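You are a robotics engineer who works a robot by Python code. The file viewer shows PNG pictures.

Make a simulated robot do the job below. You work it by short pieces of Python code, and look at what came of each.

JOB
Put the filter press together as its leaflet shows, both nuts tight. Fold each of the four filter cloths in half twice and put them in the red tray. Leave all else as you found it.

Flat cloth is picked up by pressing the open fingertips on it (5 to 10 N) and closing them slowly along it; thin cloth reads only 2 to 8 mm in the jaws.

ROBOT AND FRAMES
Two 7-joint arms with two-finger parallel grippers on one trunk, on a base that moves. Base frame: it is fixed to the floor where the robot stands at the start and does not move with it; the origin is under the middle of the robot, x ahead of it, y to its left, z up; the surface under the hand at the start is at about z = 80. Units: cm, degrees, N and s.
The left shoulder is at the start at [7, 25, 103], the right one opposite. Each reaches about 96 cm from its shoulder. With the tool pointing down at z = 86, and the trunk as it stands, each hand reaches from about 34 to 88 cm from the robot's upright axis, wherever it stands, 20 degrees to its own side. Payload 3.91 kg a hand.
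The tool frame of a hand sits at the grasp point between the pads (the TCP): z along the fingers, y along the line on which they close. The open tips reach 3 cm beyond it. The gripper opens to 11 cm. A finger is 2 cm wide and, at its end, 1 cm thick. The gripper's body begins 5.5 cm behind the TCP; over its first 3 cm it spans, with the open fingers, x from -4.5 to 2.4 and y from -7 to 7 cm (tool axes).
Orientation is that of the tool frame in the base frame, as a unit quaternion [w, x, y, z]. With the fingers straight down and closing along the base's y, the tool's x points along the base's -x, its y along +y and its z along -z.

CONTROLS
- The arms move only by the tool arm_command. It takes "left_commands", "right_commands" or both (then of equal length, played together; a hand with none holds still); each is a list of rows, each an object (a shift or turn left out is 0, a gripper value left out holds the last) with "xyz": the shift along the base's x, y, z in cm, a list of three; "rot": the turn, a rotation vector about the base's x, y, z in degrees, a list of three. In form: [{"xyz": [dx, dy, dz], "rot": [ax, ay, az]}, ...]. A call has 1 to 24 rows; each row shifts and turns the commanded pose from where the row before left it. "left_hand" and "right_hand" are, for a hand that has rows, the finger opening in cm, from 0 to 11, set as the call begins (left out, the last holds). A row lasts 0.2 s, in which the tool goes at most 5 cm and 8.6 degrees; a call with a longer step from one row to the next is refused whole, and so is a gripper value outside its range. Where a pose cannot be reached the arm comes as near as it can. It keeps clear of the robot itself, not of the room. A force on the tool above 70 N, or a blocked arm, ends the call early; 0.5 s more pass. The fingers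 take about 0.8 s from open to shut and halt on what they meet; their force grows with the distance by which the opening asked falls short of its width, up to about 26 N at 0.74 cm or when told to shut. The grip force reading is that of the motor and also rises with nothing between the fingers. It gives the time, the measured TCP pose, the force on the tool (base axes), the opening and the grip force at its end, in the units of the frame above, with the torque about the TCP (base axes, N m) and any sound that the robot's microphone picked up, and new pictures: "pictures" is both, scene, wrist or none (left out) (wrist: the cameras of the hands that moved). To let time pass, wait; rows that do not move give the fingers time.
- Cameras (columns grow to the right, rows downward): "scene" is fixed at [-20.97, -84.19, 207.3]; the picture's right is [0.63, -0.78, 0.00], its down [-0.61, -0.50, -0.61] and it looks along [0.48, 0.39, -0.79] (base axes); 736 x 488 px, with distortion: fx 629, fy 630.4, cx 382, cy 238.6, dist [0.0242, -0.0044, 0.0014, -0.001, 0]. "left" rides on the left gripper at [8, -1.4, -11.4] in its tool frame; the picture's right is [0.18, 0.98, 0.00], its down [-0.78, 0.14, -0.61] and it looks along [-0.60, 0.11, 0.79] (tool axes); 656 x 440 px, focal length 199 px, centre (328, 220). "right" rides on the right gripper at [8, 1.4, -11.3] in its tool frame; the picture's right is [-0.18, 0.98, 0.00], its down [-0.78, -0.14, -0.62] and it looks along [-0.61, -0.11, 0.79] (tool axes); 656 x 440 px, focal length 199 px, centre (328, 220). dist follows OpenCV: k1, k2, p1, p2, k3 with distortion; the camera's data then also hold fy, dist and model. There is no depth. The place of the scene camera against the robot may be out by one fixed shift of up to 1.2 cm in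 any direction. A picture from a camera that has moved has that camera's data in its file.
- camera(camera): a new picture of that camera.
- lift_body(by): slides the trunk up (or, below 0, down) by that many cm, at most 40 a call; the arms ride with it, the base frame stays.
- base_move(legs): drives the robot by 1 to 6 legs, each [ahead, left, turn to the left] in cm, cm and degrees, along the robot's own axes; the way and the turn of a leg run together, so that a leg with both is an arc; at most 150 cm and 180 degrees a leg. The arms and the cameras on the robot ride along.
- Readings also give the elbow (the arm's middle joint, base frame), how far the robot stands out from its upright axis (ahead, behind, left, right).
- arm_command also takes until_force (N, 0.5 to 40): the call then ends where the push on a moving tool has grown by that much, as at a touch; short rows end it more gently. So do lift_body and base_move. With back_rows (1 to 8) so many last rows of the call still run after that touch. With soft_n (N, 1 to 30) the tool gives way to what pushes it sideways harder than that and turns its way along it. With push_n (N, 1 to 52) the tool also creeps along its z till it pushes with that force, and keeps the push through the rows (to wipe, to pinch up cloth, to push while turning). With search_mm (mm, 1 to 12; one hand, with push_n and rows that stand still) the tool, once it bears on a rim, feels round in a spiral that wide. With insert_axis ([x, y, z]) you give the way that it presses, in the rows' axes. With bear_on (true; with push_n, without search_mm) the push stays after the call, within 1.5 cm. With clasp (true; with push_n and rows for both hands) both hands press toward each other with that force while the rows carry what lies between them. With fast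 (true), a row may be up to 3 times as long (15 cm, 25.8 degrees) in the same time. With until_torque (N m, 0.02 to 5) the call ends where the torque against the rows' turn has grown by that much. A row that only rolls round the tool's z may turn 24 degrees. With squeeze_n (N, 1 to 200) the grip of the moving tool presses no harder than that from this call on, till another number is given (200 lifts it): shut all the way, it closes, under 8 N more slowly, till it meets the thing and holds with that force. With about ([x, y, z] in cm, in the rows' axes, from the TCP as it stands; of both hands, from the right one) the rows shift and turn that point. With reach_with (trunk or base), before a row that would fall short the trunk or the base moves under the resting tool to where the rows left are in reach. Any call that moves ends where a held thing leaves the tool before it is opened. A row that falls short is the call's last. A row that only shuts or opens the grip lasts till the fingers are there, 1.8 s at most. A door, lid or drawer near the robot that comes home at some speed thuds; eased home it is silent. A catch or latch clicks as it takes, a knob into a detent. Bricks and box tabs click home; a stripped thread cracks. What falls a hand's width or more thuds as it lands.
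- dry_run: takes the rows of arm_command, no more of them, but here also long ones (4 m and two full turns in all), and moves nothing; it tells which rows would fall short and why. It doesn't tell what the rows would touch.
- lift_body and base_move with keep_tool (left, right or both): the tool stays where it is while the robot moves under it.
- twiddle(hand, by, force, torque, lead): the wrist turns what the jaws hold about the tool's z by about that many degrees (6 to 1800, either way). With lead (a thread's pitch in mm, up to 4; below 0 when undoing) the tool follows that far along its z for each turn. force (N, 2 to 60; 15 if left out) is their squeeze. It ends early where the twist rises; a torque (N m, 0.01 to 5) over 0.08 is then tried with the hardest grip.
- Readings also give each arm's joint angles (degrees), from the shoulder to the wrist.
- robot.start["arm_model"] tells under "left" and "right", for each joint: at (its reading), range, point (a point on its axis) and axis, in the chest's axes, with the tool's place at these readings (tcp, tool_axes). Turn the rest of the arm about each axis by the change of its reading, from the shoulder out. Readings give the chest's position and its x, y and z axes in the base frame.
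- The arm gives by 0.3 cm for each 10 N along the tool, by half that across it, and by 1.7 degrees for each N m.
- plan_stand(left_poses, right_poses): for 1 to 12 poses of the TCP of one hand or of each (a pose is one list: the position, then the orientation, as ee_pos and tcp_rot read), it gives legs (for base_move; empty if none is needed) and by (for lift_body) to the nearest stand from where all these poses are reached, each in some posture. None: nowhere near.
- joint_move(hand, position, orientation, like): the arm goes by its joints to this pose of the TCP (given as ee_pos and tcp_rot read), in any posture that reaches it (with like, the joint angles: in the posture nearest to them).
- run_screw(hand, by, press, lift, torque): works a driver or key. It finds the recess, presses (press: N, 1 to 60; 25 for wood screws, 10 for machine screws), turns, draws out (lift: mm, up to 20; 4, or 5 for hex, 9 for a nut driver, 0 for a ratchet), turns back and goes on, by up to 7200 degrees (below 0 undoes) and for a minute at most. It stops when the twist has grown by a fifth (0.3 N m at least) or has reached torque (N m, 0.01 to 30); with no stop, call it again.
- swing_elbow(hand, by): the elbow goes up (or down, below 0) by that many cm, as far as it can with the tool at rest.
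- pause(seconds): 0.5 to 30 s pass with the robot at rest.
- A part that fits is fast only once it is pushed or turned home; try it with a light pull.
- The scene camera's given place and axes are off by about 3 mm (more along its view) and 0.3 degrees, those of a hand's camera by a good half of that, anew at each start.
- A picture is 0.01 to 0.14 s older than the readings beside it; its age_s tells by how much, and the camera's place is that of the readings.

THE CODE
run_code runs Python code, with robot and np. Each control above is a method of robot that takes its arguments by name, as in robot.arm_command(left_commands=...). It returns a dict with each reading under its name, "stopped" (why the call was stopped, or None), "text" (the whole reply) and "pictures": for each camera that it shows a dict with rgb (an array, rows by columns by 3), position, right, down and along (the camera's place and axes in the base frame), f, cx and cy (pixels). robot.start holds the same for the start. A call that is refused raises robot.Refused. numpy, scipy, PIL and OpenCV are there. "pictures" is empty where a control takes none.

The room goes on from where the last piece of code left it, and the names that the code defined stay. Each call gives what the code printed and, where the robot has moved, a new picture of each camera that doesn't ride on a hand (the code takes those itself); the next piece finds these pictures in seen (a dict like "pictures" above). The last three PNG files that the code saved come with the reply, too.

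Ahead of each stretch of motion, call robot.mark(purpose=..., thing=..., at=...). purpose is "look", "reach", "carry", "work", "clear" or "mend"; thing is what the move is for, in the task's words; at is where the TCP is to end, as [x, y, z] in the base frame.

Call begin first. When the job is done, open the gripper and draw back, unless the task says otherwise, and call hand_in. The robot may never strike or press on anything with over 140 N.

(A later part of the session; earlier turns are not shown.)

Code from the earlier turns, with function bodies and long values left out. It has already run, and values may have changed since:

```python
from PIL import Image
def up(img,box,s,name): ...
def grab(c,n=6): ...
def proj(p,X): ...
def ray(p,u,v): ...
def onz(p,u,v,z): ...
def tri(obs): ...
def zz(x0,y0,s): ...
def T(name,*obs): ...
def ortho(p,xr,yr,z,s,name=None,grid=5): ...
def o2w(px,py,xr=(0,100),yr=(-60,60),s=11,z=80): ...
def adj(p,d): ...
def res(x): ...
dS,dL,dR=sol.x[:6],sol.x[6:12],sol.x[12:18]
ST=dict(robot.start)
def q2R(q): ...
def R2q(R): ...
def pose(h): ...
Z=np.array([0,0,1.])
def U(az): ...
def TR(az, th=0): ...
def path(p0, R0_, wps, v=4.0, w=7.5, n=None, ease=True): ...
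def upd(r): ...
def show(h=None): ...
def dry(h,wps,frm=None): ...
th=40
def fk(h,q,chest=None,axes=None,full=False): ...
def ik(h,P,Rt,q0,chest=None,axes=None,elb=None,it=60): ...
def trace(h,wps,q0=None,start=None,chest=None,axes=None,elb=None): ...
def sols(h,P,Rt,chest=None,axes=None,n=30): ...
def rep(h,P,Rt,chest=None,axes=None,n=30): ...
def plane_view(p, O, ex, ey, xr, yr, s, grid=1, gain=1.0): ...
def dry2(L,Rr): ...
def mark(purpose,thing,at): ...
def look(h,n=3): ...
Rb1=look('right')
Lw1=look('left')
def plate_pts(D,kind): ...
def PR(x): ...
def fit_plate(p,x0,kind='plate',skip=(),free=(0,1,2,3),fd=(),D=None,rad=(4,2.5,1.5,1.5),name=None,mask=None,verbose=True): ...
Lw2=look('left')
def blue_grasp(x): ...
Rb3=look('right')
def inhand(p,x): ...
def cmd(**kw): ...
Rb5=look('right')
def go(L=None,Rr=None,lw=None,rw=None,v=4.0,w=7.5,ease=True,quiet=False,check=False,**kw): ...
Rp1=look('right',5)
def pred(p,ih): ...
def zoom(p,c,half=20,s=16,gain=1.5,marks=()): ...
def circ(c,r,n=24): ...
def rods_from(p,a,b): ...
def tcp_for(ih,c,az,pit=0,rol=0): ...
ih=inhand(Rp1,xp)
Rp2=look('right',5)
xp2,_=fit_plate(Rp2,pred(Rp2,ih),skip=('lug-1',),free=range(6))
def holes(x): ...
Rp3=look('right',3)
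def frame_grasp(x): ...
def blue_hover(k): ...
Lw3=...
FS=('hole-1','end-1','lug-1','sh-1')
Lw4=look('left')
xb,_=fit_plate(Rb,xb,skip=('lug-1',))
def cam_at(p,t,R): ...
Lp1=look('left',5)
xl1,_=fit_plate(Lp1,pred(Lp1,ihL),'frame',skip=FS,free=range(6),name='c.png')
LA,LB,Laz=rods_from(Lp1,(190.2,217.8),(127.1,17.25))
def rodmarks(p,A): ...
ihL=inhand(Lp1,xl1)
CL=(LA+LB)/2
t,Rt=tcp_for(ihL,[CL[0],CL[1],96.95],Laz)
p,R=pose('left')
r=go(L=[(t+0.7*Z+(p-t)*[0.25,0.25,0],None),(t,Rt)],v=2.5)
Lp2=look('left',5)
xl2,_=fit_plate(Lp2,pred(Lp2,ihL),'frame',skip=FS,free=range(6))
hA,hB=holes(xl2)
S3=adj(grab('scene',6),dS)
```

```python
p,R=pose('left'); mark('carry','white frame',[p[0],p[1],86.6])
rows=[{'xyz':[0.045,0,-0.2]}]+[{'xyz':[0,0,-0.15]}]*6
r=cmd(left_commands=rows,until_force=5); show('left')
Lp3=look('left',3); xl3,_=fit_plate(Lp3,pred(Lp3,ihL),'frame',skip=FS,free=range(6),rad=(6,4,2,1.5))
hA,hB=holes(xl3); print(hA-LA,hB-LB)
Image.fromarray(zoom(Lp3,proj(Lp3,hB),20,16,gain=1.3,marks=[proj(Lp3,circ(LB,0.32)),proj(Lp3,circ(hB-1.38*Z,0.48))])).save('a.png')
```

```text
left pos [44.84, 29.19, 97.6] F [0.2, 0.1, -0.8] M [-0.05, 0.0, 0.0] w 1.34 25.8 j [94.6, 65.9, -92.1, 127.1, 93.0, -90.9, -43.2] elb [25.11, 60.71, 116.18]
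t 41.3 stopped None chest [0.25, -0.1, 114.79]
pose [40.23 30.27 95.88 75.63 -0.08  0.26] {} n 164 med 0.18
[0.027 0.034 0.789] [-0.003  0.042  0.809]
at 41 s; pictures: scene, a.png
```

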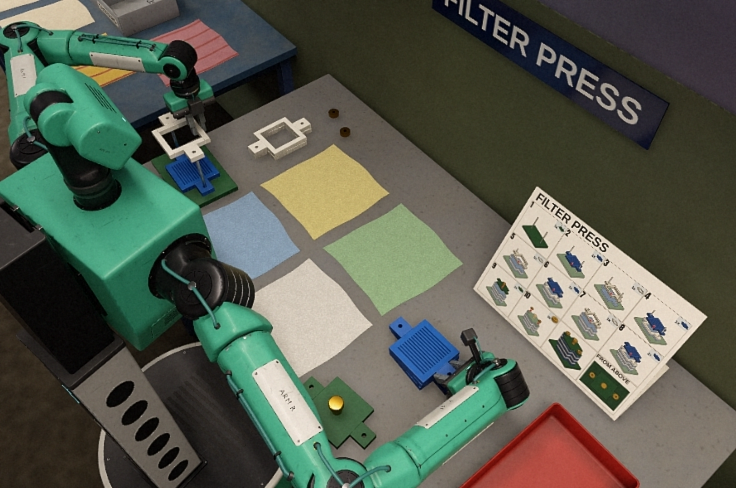

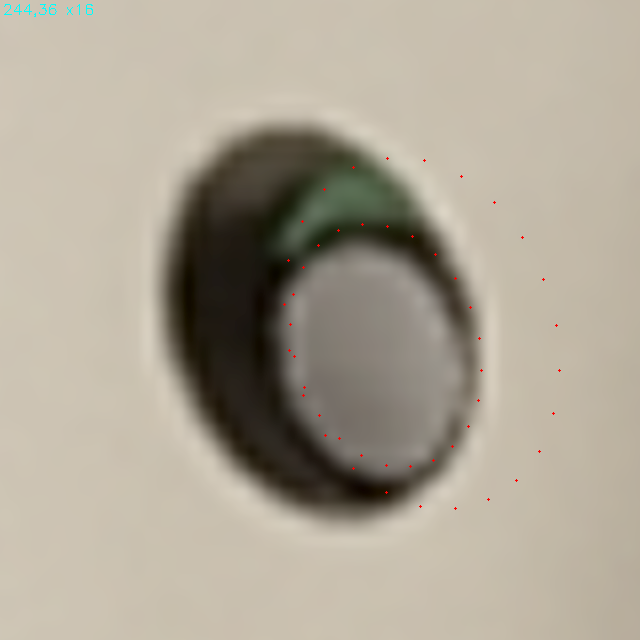

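```python
def slide(h,dist,first=(0,0),f=5):
    n=max(1,min(19,int(np.ceil((dist-0.5)/0.5)))); s=(dist-0.5)/n
    rows=[{'xyz':[0,0,-s]} for i in range(n)]+[{'xyz':[0,0,-0.22]}]*5
    rows[0]={'xyz':[float(first[0]),float(first[1]),-s]}
    r=cmd(**{h+'_commands':rows},until_force=f); show(h); return r
r=slide('left',11.0,(-0.04,-0.05))
Lp4=look('left',2); xl4,_=fit_plate(Lp4,pred(Lp4,ihL),'frame',skip=FS+('hole',),free=range(6)); up(Lp4['rgb'],(0,0,656,440),2,'b.png')
```

```text
["stopped in row 24 (left hand): the force on the tool changed by as much as was asked; the commanded pose now lies on the row's line, as far along as the tool got"]
left pos [44.79, 29.16, 86.47] F [0.3, 0.1, 0.0] M [0.01, -0.05, -0.01] w 1.34 25.6 j [84.8, 64.4, -100.1, 125.3, 79.5, -79.7, -42.4] elb [25.9, 60.19, 112.8]
t 47.1 stopped stopped in row 24 (left hand): the force on the tool changed by as much as was asked; the commanded pose now lies on the row's line, as far along as the tool got chest [0.23, -0.1, 114.82]
pose [40.24 30.23 84.76 75.66 -0.28  0.36] {} n 143 med 0.19
at 47 s; pictures: scene, b.png
```

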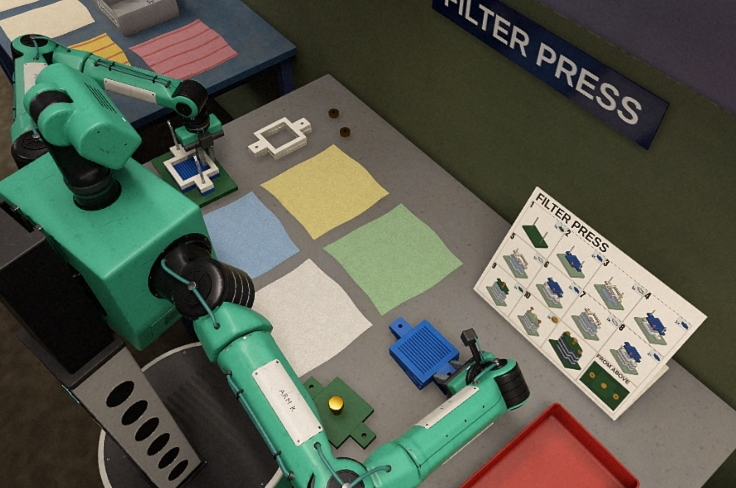

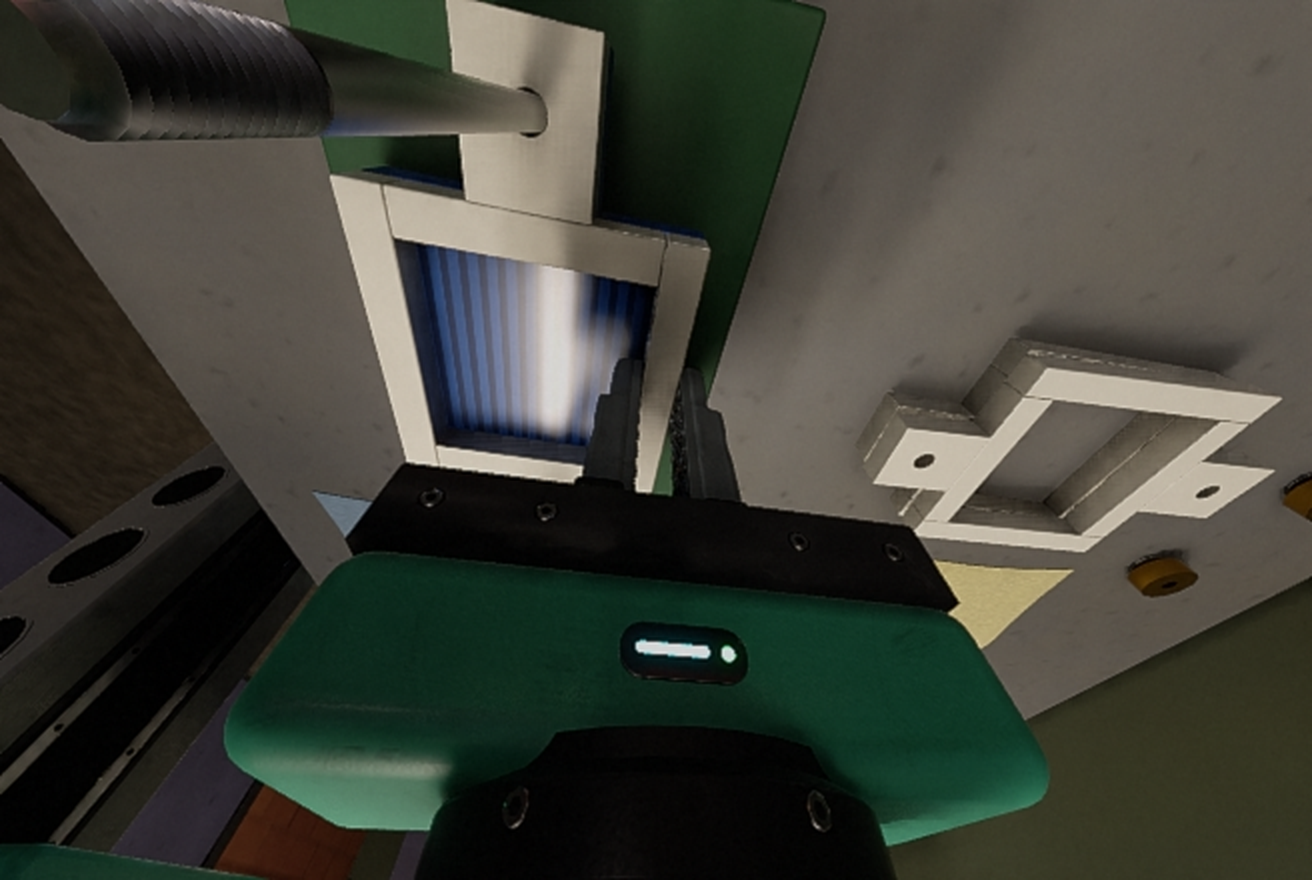

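```python
CR=np.array([39.48,30.59,0]);Raz=74.6; CL=np.array([40.20,30.22,0]); Laz=75.62
RA,RB=CR-7.75*U(Raz)+95.08*Z,CR+7.75*U(Raz)+95.08*Z
LA,LB=CL-7.75*U(Laz)+95.08*Z,CL+7.75*U(Laz)+95.08*Z
def swap_to_blue(k,xb_,nxt):
    # left lets go and leaves; right lifts its plate and brings it over the rods
    global ih,xp2,Rp2
    pl,Rl=pose('left'); pr,Rr_=pose('right'); mark('clear','white frame',pl+4*Z)
    cmd(left_commands=[{},{}],left_hand=4.0)
    go(L=[(pl+4.5*Z,None)],Rr=[(pr+2.5*Z,None)],v=2.5,quiet=True)
    p=look('right'); x,_=fit_plate(p,xb_+[0,0,2.5,0,0,0],skip=('lug-1',),free=range(6),rad=(8,5,3,2,1.5)); ih=inhand(p,x); show('right')
    t,Rt=tcp_for(ih,CR+96.95*Z,Raz); mark('carry','blue plate',t)
    Lw=[(np.array([52.5,27.3,max(95,pl[2]+6)]),TR(85))]+nxt
    go(L=Lw,Rr=[([37,-49,96.5],None),([42,-15,100.2],TR(78,th)),(t+[1.2,-4,1.5],Rt),(t,Rt)],v=4.4,check=True)
    Rp2=look('right',4); xp2,_=fit_plate(Rp2,pred(Rp2,ih),skip=('lug-1',),free=range(6)); ih=inhand(Rp2,xp2)
    hA,hB=holes(xp2); print(hA-RA,hB-RB)
    Image.fromarray(zoom(Rp2,proj(Rp2,hA),12,26,gain=1,marks=[proj(Rp2,circ(RA,0.32))])).save('a.png')
swap_to_blue(1,xb,[([66.3,26.7,89.5],TR(171))])
Lw=look('left'); xw,_=fit_plate(Lw,[65.5,22.0,83.15,171,0,0],'frame',skip=FS,rad=(10,6,4,2,1.5),name='b.png')
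```

```text
pose [ 35.9  -51.51  87.14  79.78  -0.1    0.27] {} n 146 med 0.11
right pos [34.37, -59.81, 88.73] F [-0.1, 0.0, -1.8] M [-0.16, 0.05, 0.0] w 3.58 26.1 j [117.9, 111.0, -123.8, 97.0, -60.9, 85.3, -94.1] elb [-3.79, -62.9, 107.89]
t 48.9 stopped None chest [0.24, -0.11, 114.83]
left pos [66.36, 26.88, 89.46] F [0.2, 0.1, 0.2] M [-0.01, 0.03, -0.01] w 4.03 0.0 j [87.7, 42.4, -95.4, 85.6, 88.9, -82.7, 34.5] elb [37.8, 50.49, 113.39]
t 54.2 stopped None chest [0.49, 0.17, 114.83]
right pos [37.18, 22.56, 98.61] F [0.0, -0.1, -1.7] M [-0.15, 0.06, 0.01] w 3.58 26.0 j [106.7, -1.5, -104.3, 115.6, -116.9, 43.3, 59.8] elb [45.41, -21.99, 125.9]
t 54.2 stopped None chest [0.49, 0.17, 114.83]
pose [39.46 30.65 97.09 74.72  0.18  0.39] {} n 146 med 0.19
[-0.009  0.052  2.032] [-0.041  0.06   1.982]
pose [ 65.51  22.04  83.13 168.73   0.     0.  ] {} n 167 med 0.11
at 54 s; pictures: scene, a.png, b.png
```

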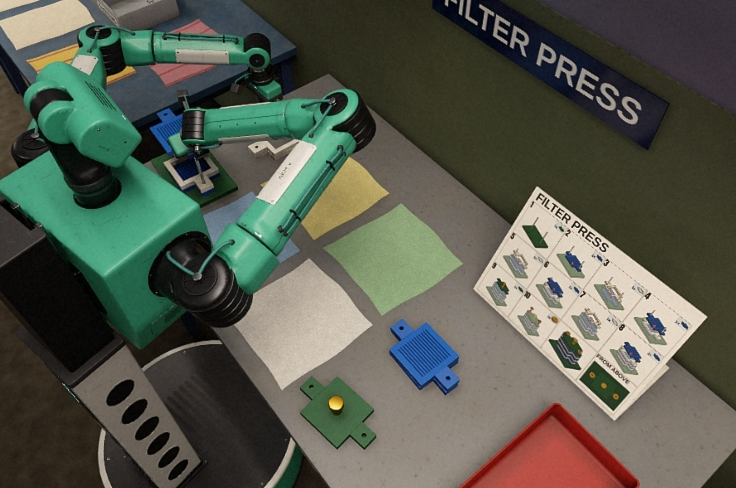

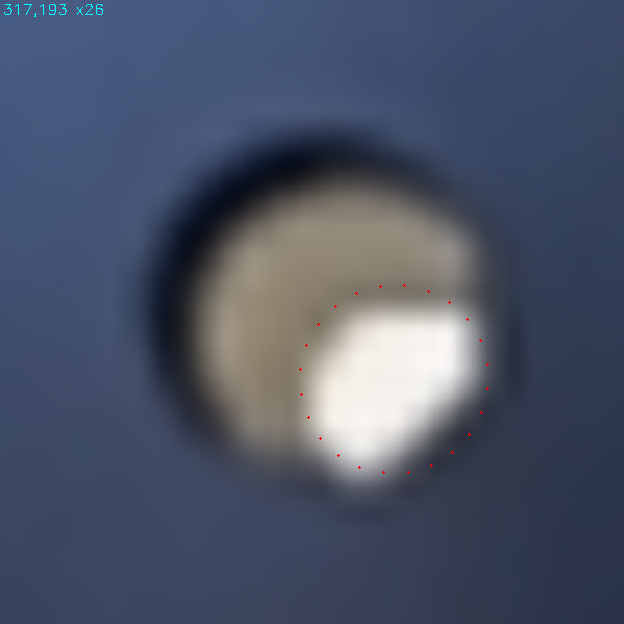

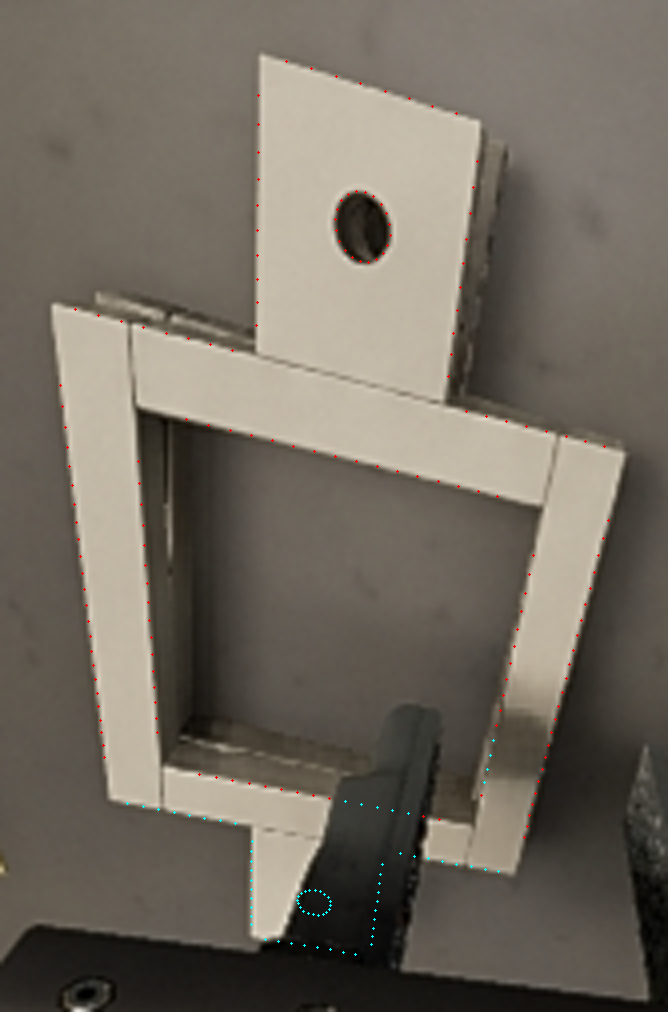

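```python
def enter(h,x,corr,ztop):
    # x: plate pose now; corr: xy correction; ztop: top face when seated
    p,R=pose(h); F0=np.array(ST[h+'_wrist_force']); M0=np.array(ST[h+'_moment'])
    mark('carry','blue plate' if h=='right' else 'white frame',p-(x[2]-ztop)*Z)
    d=x[2]-95.85; rows=[{'xyz':[float(corr[0]),float(corr[1]),-float(d-0.9)]}]+[{'xyz':[0,0,-0.18]}]*5
    r=cmd(**{h+'_commands':rows},until_force=5); show(h)
    dF=np.array(ST[h+'_wrist_force'])-F0; dM=np.array(ST[h+'_moment'])-M0
    if r['stopped'] or dF[2]>1.5 or np.linalg.norm(dM[:2])>0.12: print('not free',dF,dM); return False
    z=x[2]+pose(h)[0][2]-p[2]
    r=slide(h,z-ztop,np.clip(dF[:2]*0.025,-0.06,0.06)); zz_=x[2]+pose(h)[0][2]-p[2]; print('top now',zz_,'expected',ztop)
    return bool(r['stopped']) and abs(zz_-ztop)<0.35
ok=enter('right',xp2,(0.02,-0.10),86.15); print(ok)
Rp=look('right',2); up(Rp['rgb'],(0,0,656,440),2,'b.png')
```

```text
right pos [37.19, 22.47, 97.3] F [0.0, -0.1, -1.6] M [-0.16, 0.05, 0.0] w 3.58 26.4 j [105.0, -1.6, -105.2, 115.6, -119.1, 43.5, 60.6] elb [45.7, -21.91, 124.69]
t 55.7 stopped None chest [0.49, 0.18, 114.83]
["stopped in row 5 (right hand): the force on the tool changed by as much as was asked; the commanded pose now lies on the row's line, as far along as the tool got"]
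right pos [37.15, 22.45, 96.02] F [-0.2, -0.6, 0.2] M [-0.15, 0.04, -0.01] w 3.58 26.1 j [104.3, -2.1, -106.7, 115.5, -121.4, 42.8, 62.0] elb [45.81, -21.6, 124.2]
t 57.2 stopped stopped in row 5 (right hand): the force on the tool changed by as much as was asked; the commanded pose now lies on the row's line, as far along as the tool got chest [0.47, 0.16, 114.85]
top now 94.49743092384831 expected 86.15
False
at 57 s; pictures: scene, b.png
```

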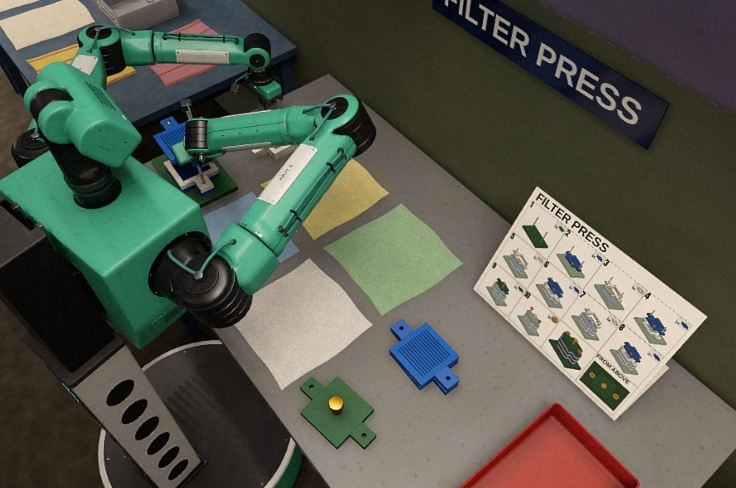

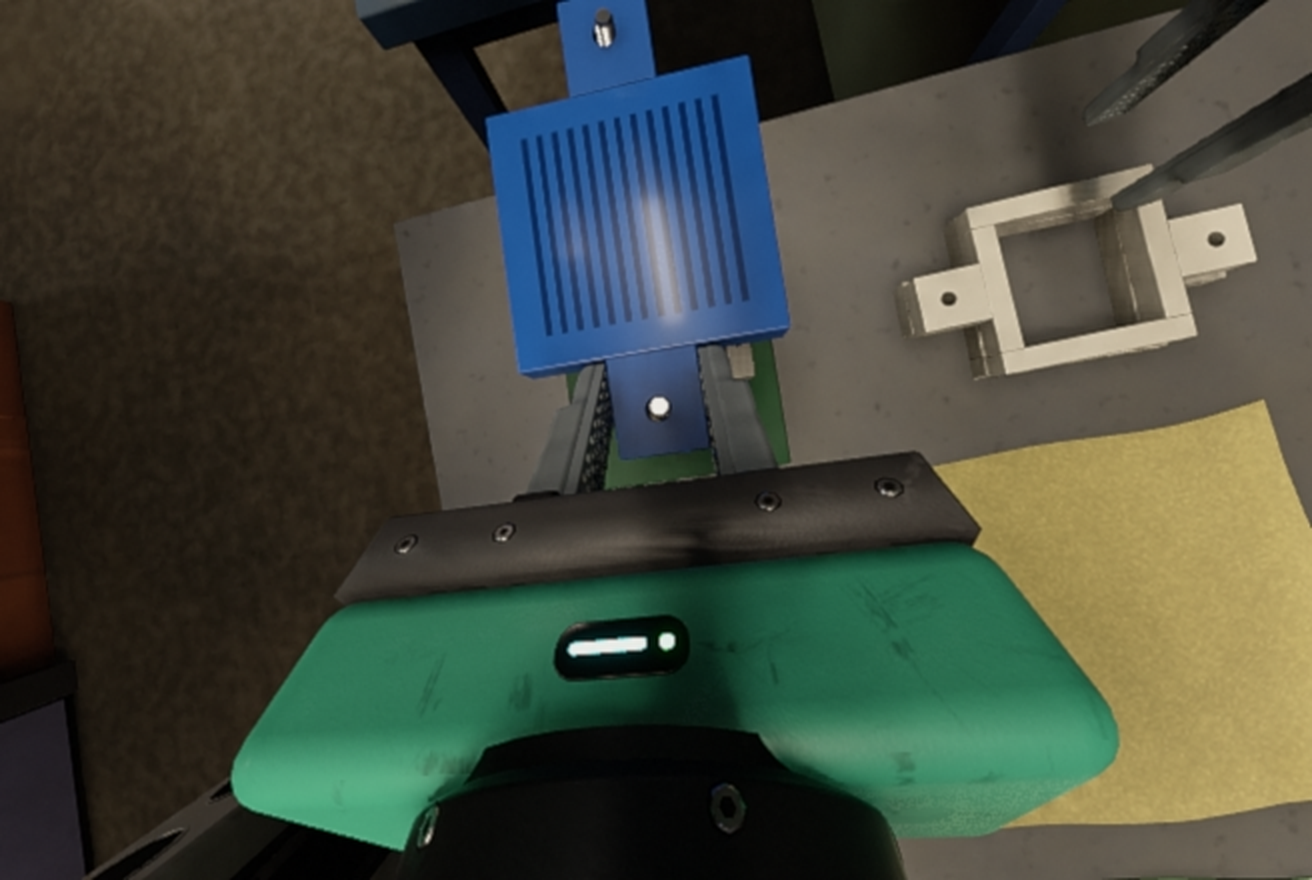

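```python
Rp=look('right',5); x,_=fit_plate(Rp,pred(Rp,ih),skip=('lug-1','hole'),free=range(6)); hA,hB=holes(x); print(hA-RA,hB-RB)
def cen(h,z): return np.array([h[0],h[1],z])
Image.fromarray(np.hstack([zoom(Rp,proj(Rp,h),12,26,gain=1,marks=[proj(Rp,circ(cen(h,95.08),0.32)),proj(Rp,circ(h,0.48))]) for h in(hA,hB)])).save('a.png')
```

```text
pose [39.45 30.54 94.46 74.65  0.07  0.34] {} n 106 med 0.1
[-0.024 -0.051 -0.613] [-0.037 -0.047 -0.633]
at 57 s; pictures: a.png
```

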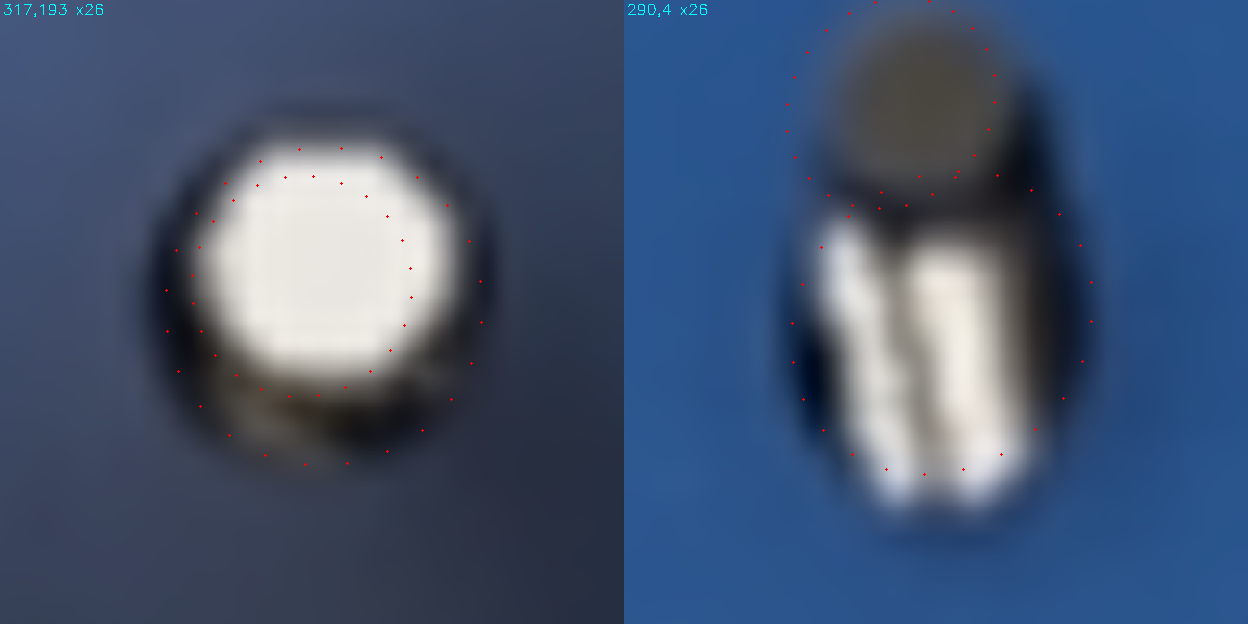

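```python
p=pose('right')[0]
cmd(right_commands=[{'xyz':[0.10,0.035,0.0]}]); show('right')
r=slide('right',x[2]-86.15); print(x[2]+pose('right')[0][2]-p[2])
Rp=look('right',2); x,_=fit_plate(Rp,pred(Rp,ih),skip=('lug-1','hole'),free=range(6)); up(Rp['rgb'],(0,0,656,440),2,'b.png')
```

```text
right pos [37.28, 22.47, 96.01] F [0.1, 0.1, -1.6] M [-0.2, 0.07, 0.01] w 3.58 25.9 j [104.2, -2.1, -106.7, 115.4, -121.3, 42.8, 61.8] elb [45.81, -21.6, 124.2]
t 57.9 stopped None chest [0.5, 0.18, 114.85]
["stopped in row 20 (right hand): the force on the tool changed by as much as was asked; the commanded pose now lies on the row's line, as far along as the tool got"]
right pos [37.26, 22.51, 87.74] F [0.4, 0.3, 0.2] M [-0.07, 0.13, -0.03] w 3.58 26.7 j [94.1, -3.5, -112.9, 112.5, -134.8, 42.5, 65.8] elb [46.81, -20.69, 117.1]
t 62.5 stopped stopped in row 20 (right hand): the force on the tool changed by as much as was asked; the commanded pose now lies on the row's line, as far along as the tool got chest [0.51, 0.19, 114.99]
86.17671137905292
pose [39.53 30.59 86.22 74.46 -0.1   0.43] {} n 105 med 0.18
at 62 s; pictures: scene, b.png
```

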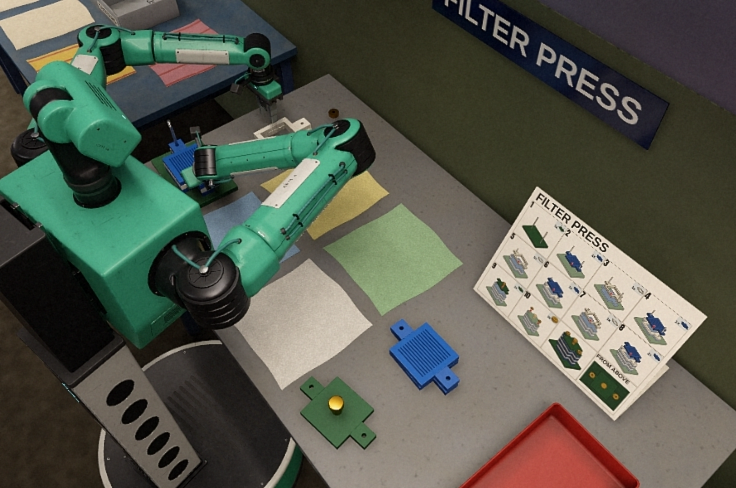

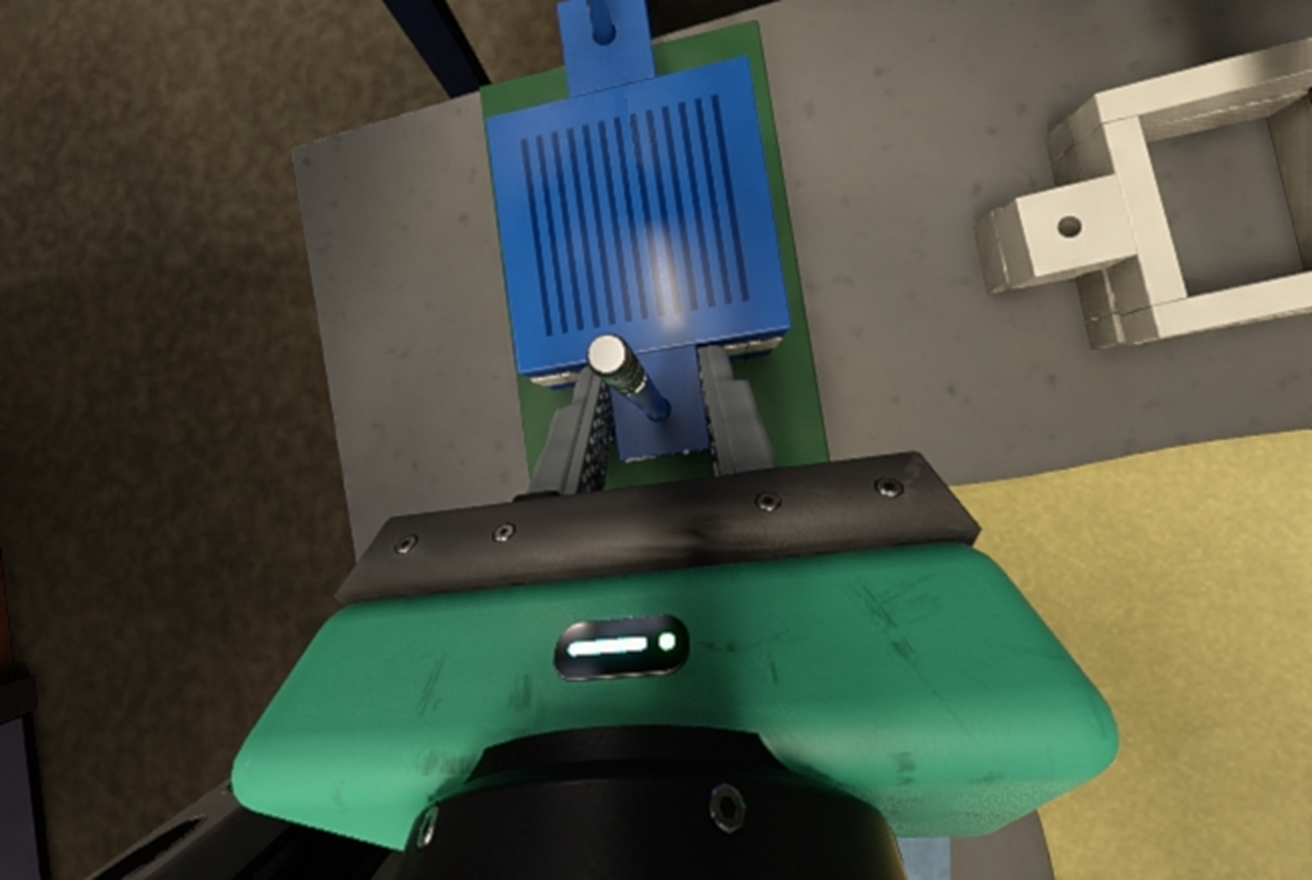

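```python
CR=np.array([39.53,30.59,0]);Raz=74.55
RA,RB=CR-7.75*U(Raz)+95.08*Z,CR+7.75*U(Raz)+95.08*Z
def swap_to_white(xw_,rnext):
    global ihL,xl2,Lp2
    p,R=pose('right'); mark('clear','blue plate',p-11*R[:,2])
    g,Rg=frame_grasp(xw_); g=g+[0.03,0.05,-0.12]
    go(L=[(g,Rg)],rw=6.0,Rr=[(p,R)],v=2,quiet=True)
    q=look('left',2); x,_=fit_plate(q,xw_,'frame',skip=FS); d=frame_grasp(x)[0]-pose('left')[0]; print('left off',d)
    assert np.linalg.norm(d)<0.4
    go(L=[(pose('left')[0]+d,None)],lw=0,Rr=[(p-4*R[:,2],None),(p-11*R[:,2]+[1,-2,0],None)],v=3,quiet=True); show('left')
    assert 1.1<ST['left_gripper_width']<1.45
    q=look('left',3); x,_=fit_plate(q,x,'frame',skip=FS,free=range(6)); ihL=inhand(q,x)
    t,Rt=tcp_for(ihL,CL+96.95*Z,Laz); mark('carry','white frame',t); pl=pose('left')[0]
    go(L=[(pl+3*Z,None),([62,27,96.5],TR(135)),([52,27.8,100.3],TR(90)),(t+[1.6,-0.3,0.9],Rt),(t,Rt)],Rr=[([42,-12,max(98,p[2]+9)],TR(78,th))]+rnext,v=4.2,check=True)
    Lp2=look('left',4); xl2,_=fit_plate(Lp2,pred(Lp2,ihL),'frame',skip=FS,free=range(6)); ihL=inhand(Lp2,xl2)
    hA,hB=holes(xl2); print(hA-LA,hB-LB)
    Image.fromarray(zoom(Lp2,proj(Lp2,hB),20,16,gain=1.3,marks=[proj(Lp2,circ(LB-0.08*Z,0.38)),proj(Lp2,circ(hB-1.35*Z,0.48))])).save('a.png')
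swap_to_white(xw,[([36,-50,96],None),blue_hover(2)])
Rb=look('right'); xb,_=fit_plate(Rb,[35.9,-51.5,83.35,79,0,0],rad=(10,6,3,2,1.5),name='b.png')
```

```text
pose [ 65.44  22.03  83.07 168.76   0.     0.  ] {} n 166 med 0.19
left off [-0.05  -0.009 -0.042]
left pos [66.41, 26.52, 84.76] F [0.2, -0.1, 0.0] M [0.1, -0.01, 0.01] w 1.34 26.1 j [83.4, 41.2, -96.1, 83.8, 86.0, -79.0, 32.1] elb [38.2, 49.9, 111.2]
t 66.2 stopped None chest [0.47, 0.11, 115.0]
pose [ 65.49  21.83  83.09 169.18   0.02  -0.23] {} n 163 med 0.11
left pos [44.88, 28.77, 99.24] F [3.1, -2.7, 9.6] M [0.19, 0.25, 0.05] w 1.38 25.7 j [96.6, 65.2, -91.6, 126.7, 95.2, -92.2, -43.3] elb [25.49, 60.51, 116.89]
t 71.3 stopped None chest [0.22, -0.17, 114.81]
right pos [34.65, -59.85, 89.71] F [0.0, 0.0, 0.4] M [-0.04, 0.03, -0.01] w 5.98 0.1 j [118.3, 110.2, -123.1, 96.3, -59.8, 87.3, -95.2] elb [-3.21, -63.11, 108.09]
t 71.3 stopped None chest [0.22, -0.17, 114.81]
pose [40.35 29.87 97.93 75.44 -0.26  3.99] {} n 163 med 0.12
[ 0.126 -0.343  2.809] [ 0.174 -0.355  2.881]
pose [ 35.91 -51.49  83.4   77.37   0.     0.  ] {} n 167 med 0.2
at 71 s; pictures: scene, a.png, b.png
```

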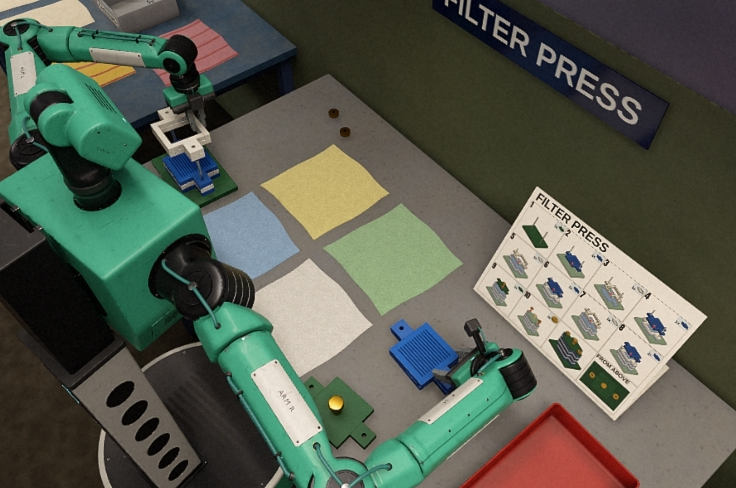

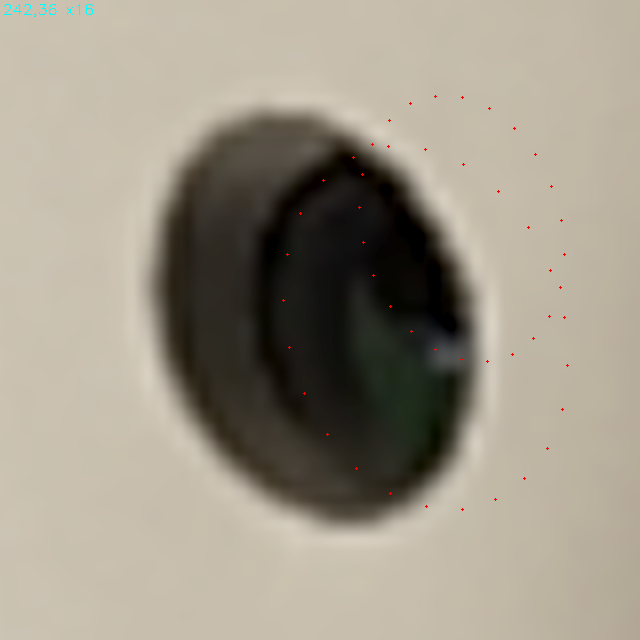

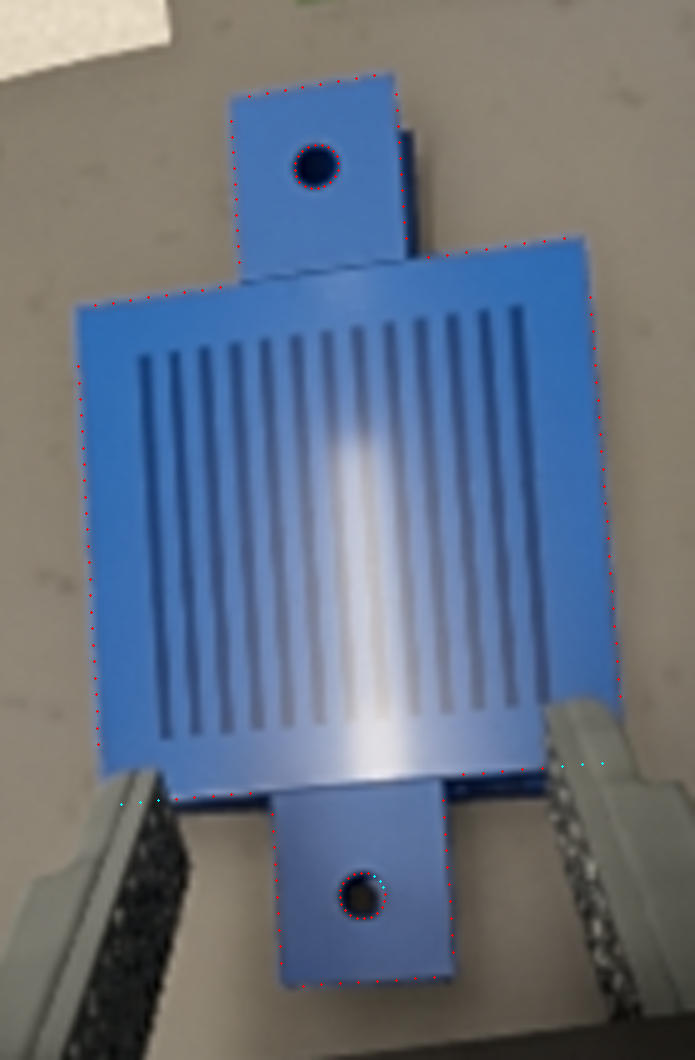

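```python
S4=adj(grab('scene',8),dS)
Image.fromarray(zoom(S4,(184,145),55,10,gain=1.2)).save('a.png')
up(Lp2['rgb'],(120,0,420,260),4,'b.png')
```

```text
at 71 s; pictures: a.png, b.png
```

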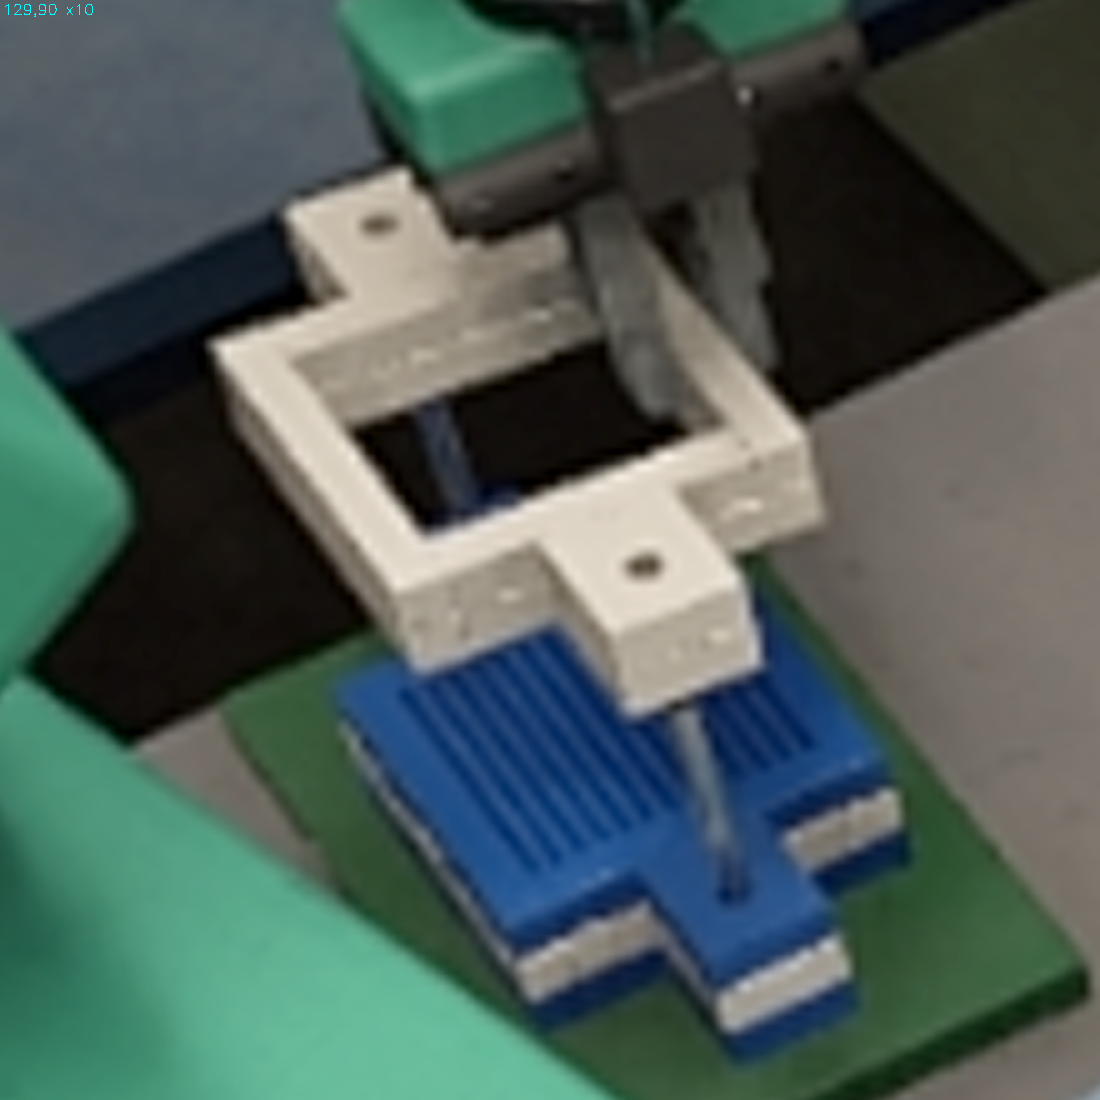

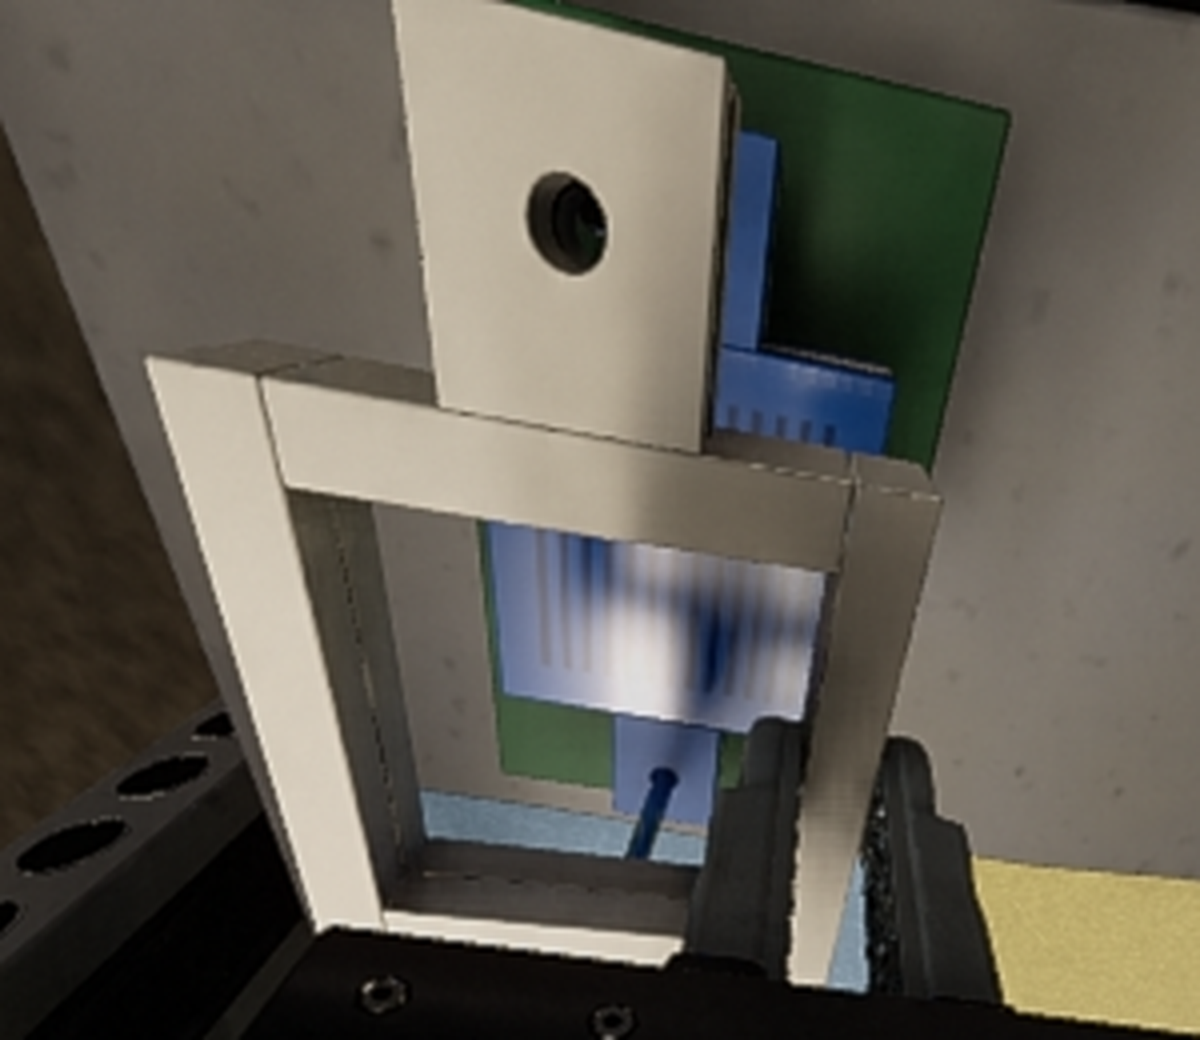

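```python
p,R=pose('left'); mark('mend','white frame',p+0.6*Z)
r=cmd(left_commands=[{'xyz':[0,0,0.28]}]*4+[{},{}]); show('left')
Lq=look('left',4); x,_=fit_plate(Lq,pred(Lq,ihL),'frame',skip=FS,free=range(6),rad=(6,4,2,1.5)); print(inhand(Lq,x)[0])
S4=adj(grab('scene',6),dS)
Image.fromarray(zoom(S4,(184,145),55,10,gain=1.2)).save('a.png')
up(Lq['rgb'],(120,0,420,260),4,'b.png')
```

```text
left pos [44.8, 29.05, 99.75] F [0.1, 0.0, -2.1] M [-0.03, -0.07, -0.01] w 1.34 25.9 j [96.9, 65.7, -91.0, 127.0, 95.6, -92.4, -43.5] elb [25.1, 60.61, 117.0]
t 73.4 stopped None chest [0.26, -0.07, 114.8]
pose [40.27 30.15 98.19 75.36 -0.45  0.93] {} n 157 med 0.2
[-0.104 -4.652  1.567]
at 73 s; pictures: scene, a.png, b.png
```

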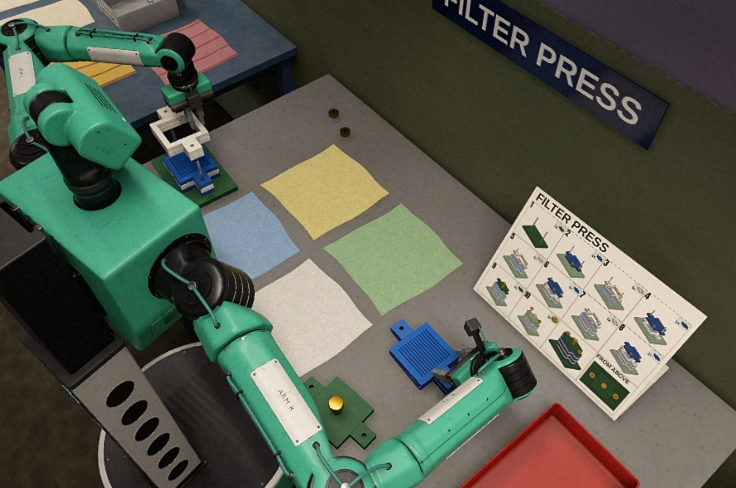

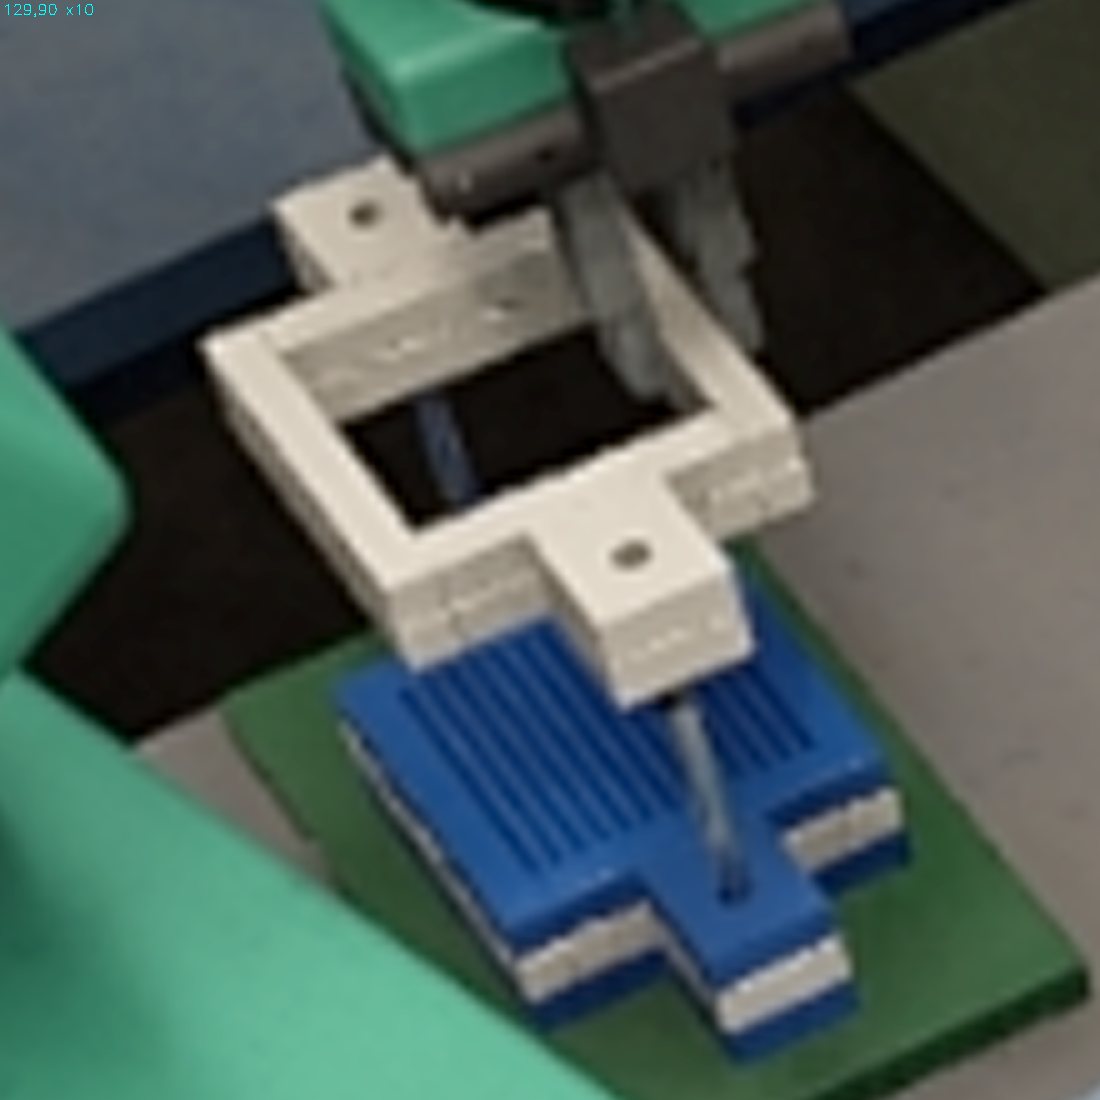

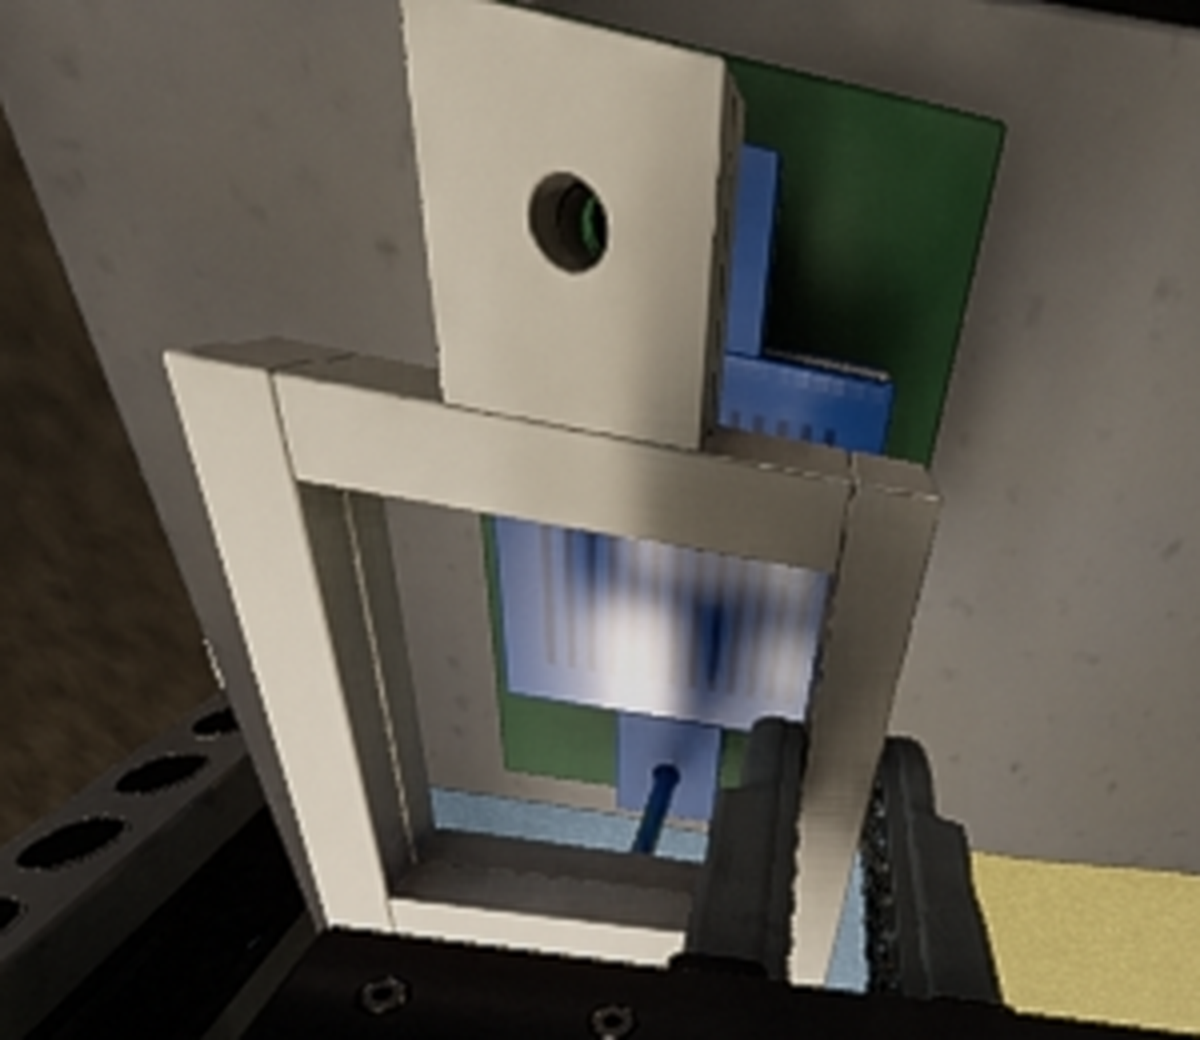

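```python
p,R=pose('left'); u2=U(Laz-90); t=p+17.5*u2; t[2]=85.6; mark('mend','white frame',t-0.9*Z)
go(L=[(p+1.5*u2+0.7*Z,None),(p+8*u2+0.3*Z,None),(p+16*u2-7*Z,None),(t,TR(75.5))],v=2.2)
r=cmd(left_commands=[{'xyz':[0,0,-0.2]}]*8,until_force=3); show('left')
Lq=look('left',3); x,_=fit_plate(Lq,pred(Lq,ihL),'frame',skip=FS,free=range(6),rad=(6,4,2,1.5),name='a.png')
```

```text
left pos [61.76, 24.76, 85.54] F [0.0, -0.1, -1.9] M [-0.03, -0.09, 0.0] w 1.34 26.0 j [84.1, 44.4, -96.7, 94.1, 84.9, -79.4, -54.0] elb [36.8, 51.6, 111.68]
t 76.3 stopped None chest [0.32, -0.11, 114.93]
["stopped in row 7 (left hand): the force on the tool changed by as much as was asked; the commanded pose now lies on the row's line, as far along as the tool got"]
left pos [61.8, 24.68, 84.69] F [-0.5, -0.1, -0.5] M [-0.03, -0.1, 0.01] w 1.34 26.1 j [83.2, 44.1, -96.8, 93.6, 84.4, -78.8, -54.1] elb [36.91, 51.42, 111.2]
t 78.2 stopped stopped in row 7 (left hand): the force on the tool changed by as much as was asked; the commanded pose now lies on the row's line, as far along as the tool got chest [0.3, -0.13, 114.93]
pose [57.25 25.77 83.11 75.92 -0.37  0.8 ] {} n 164 med 0.11
at 78 s; pictures: scene, a.png
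```

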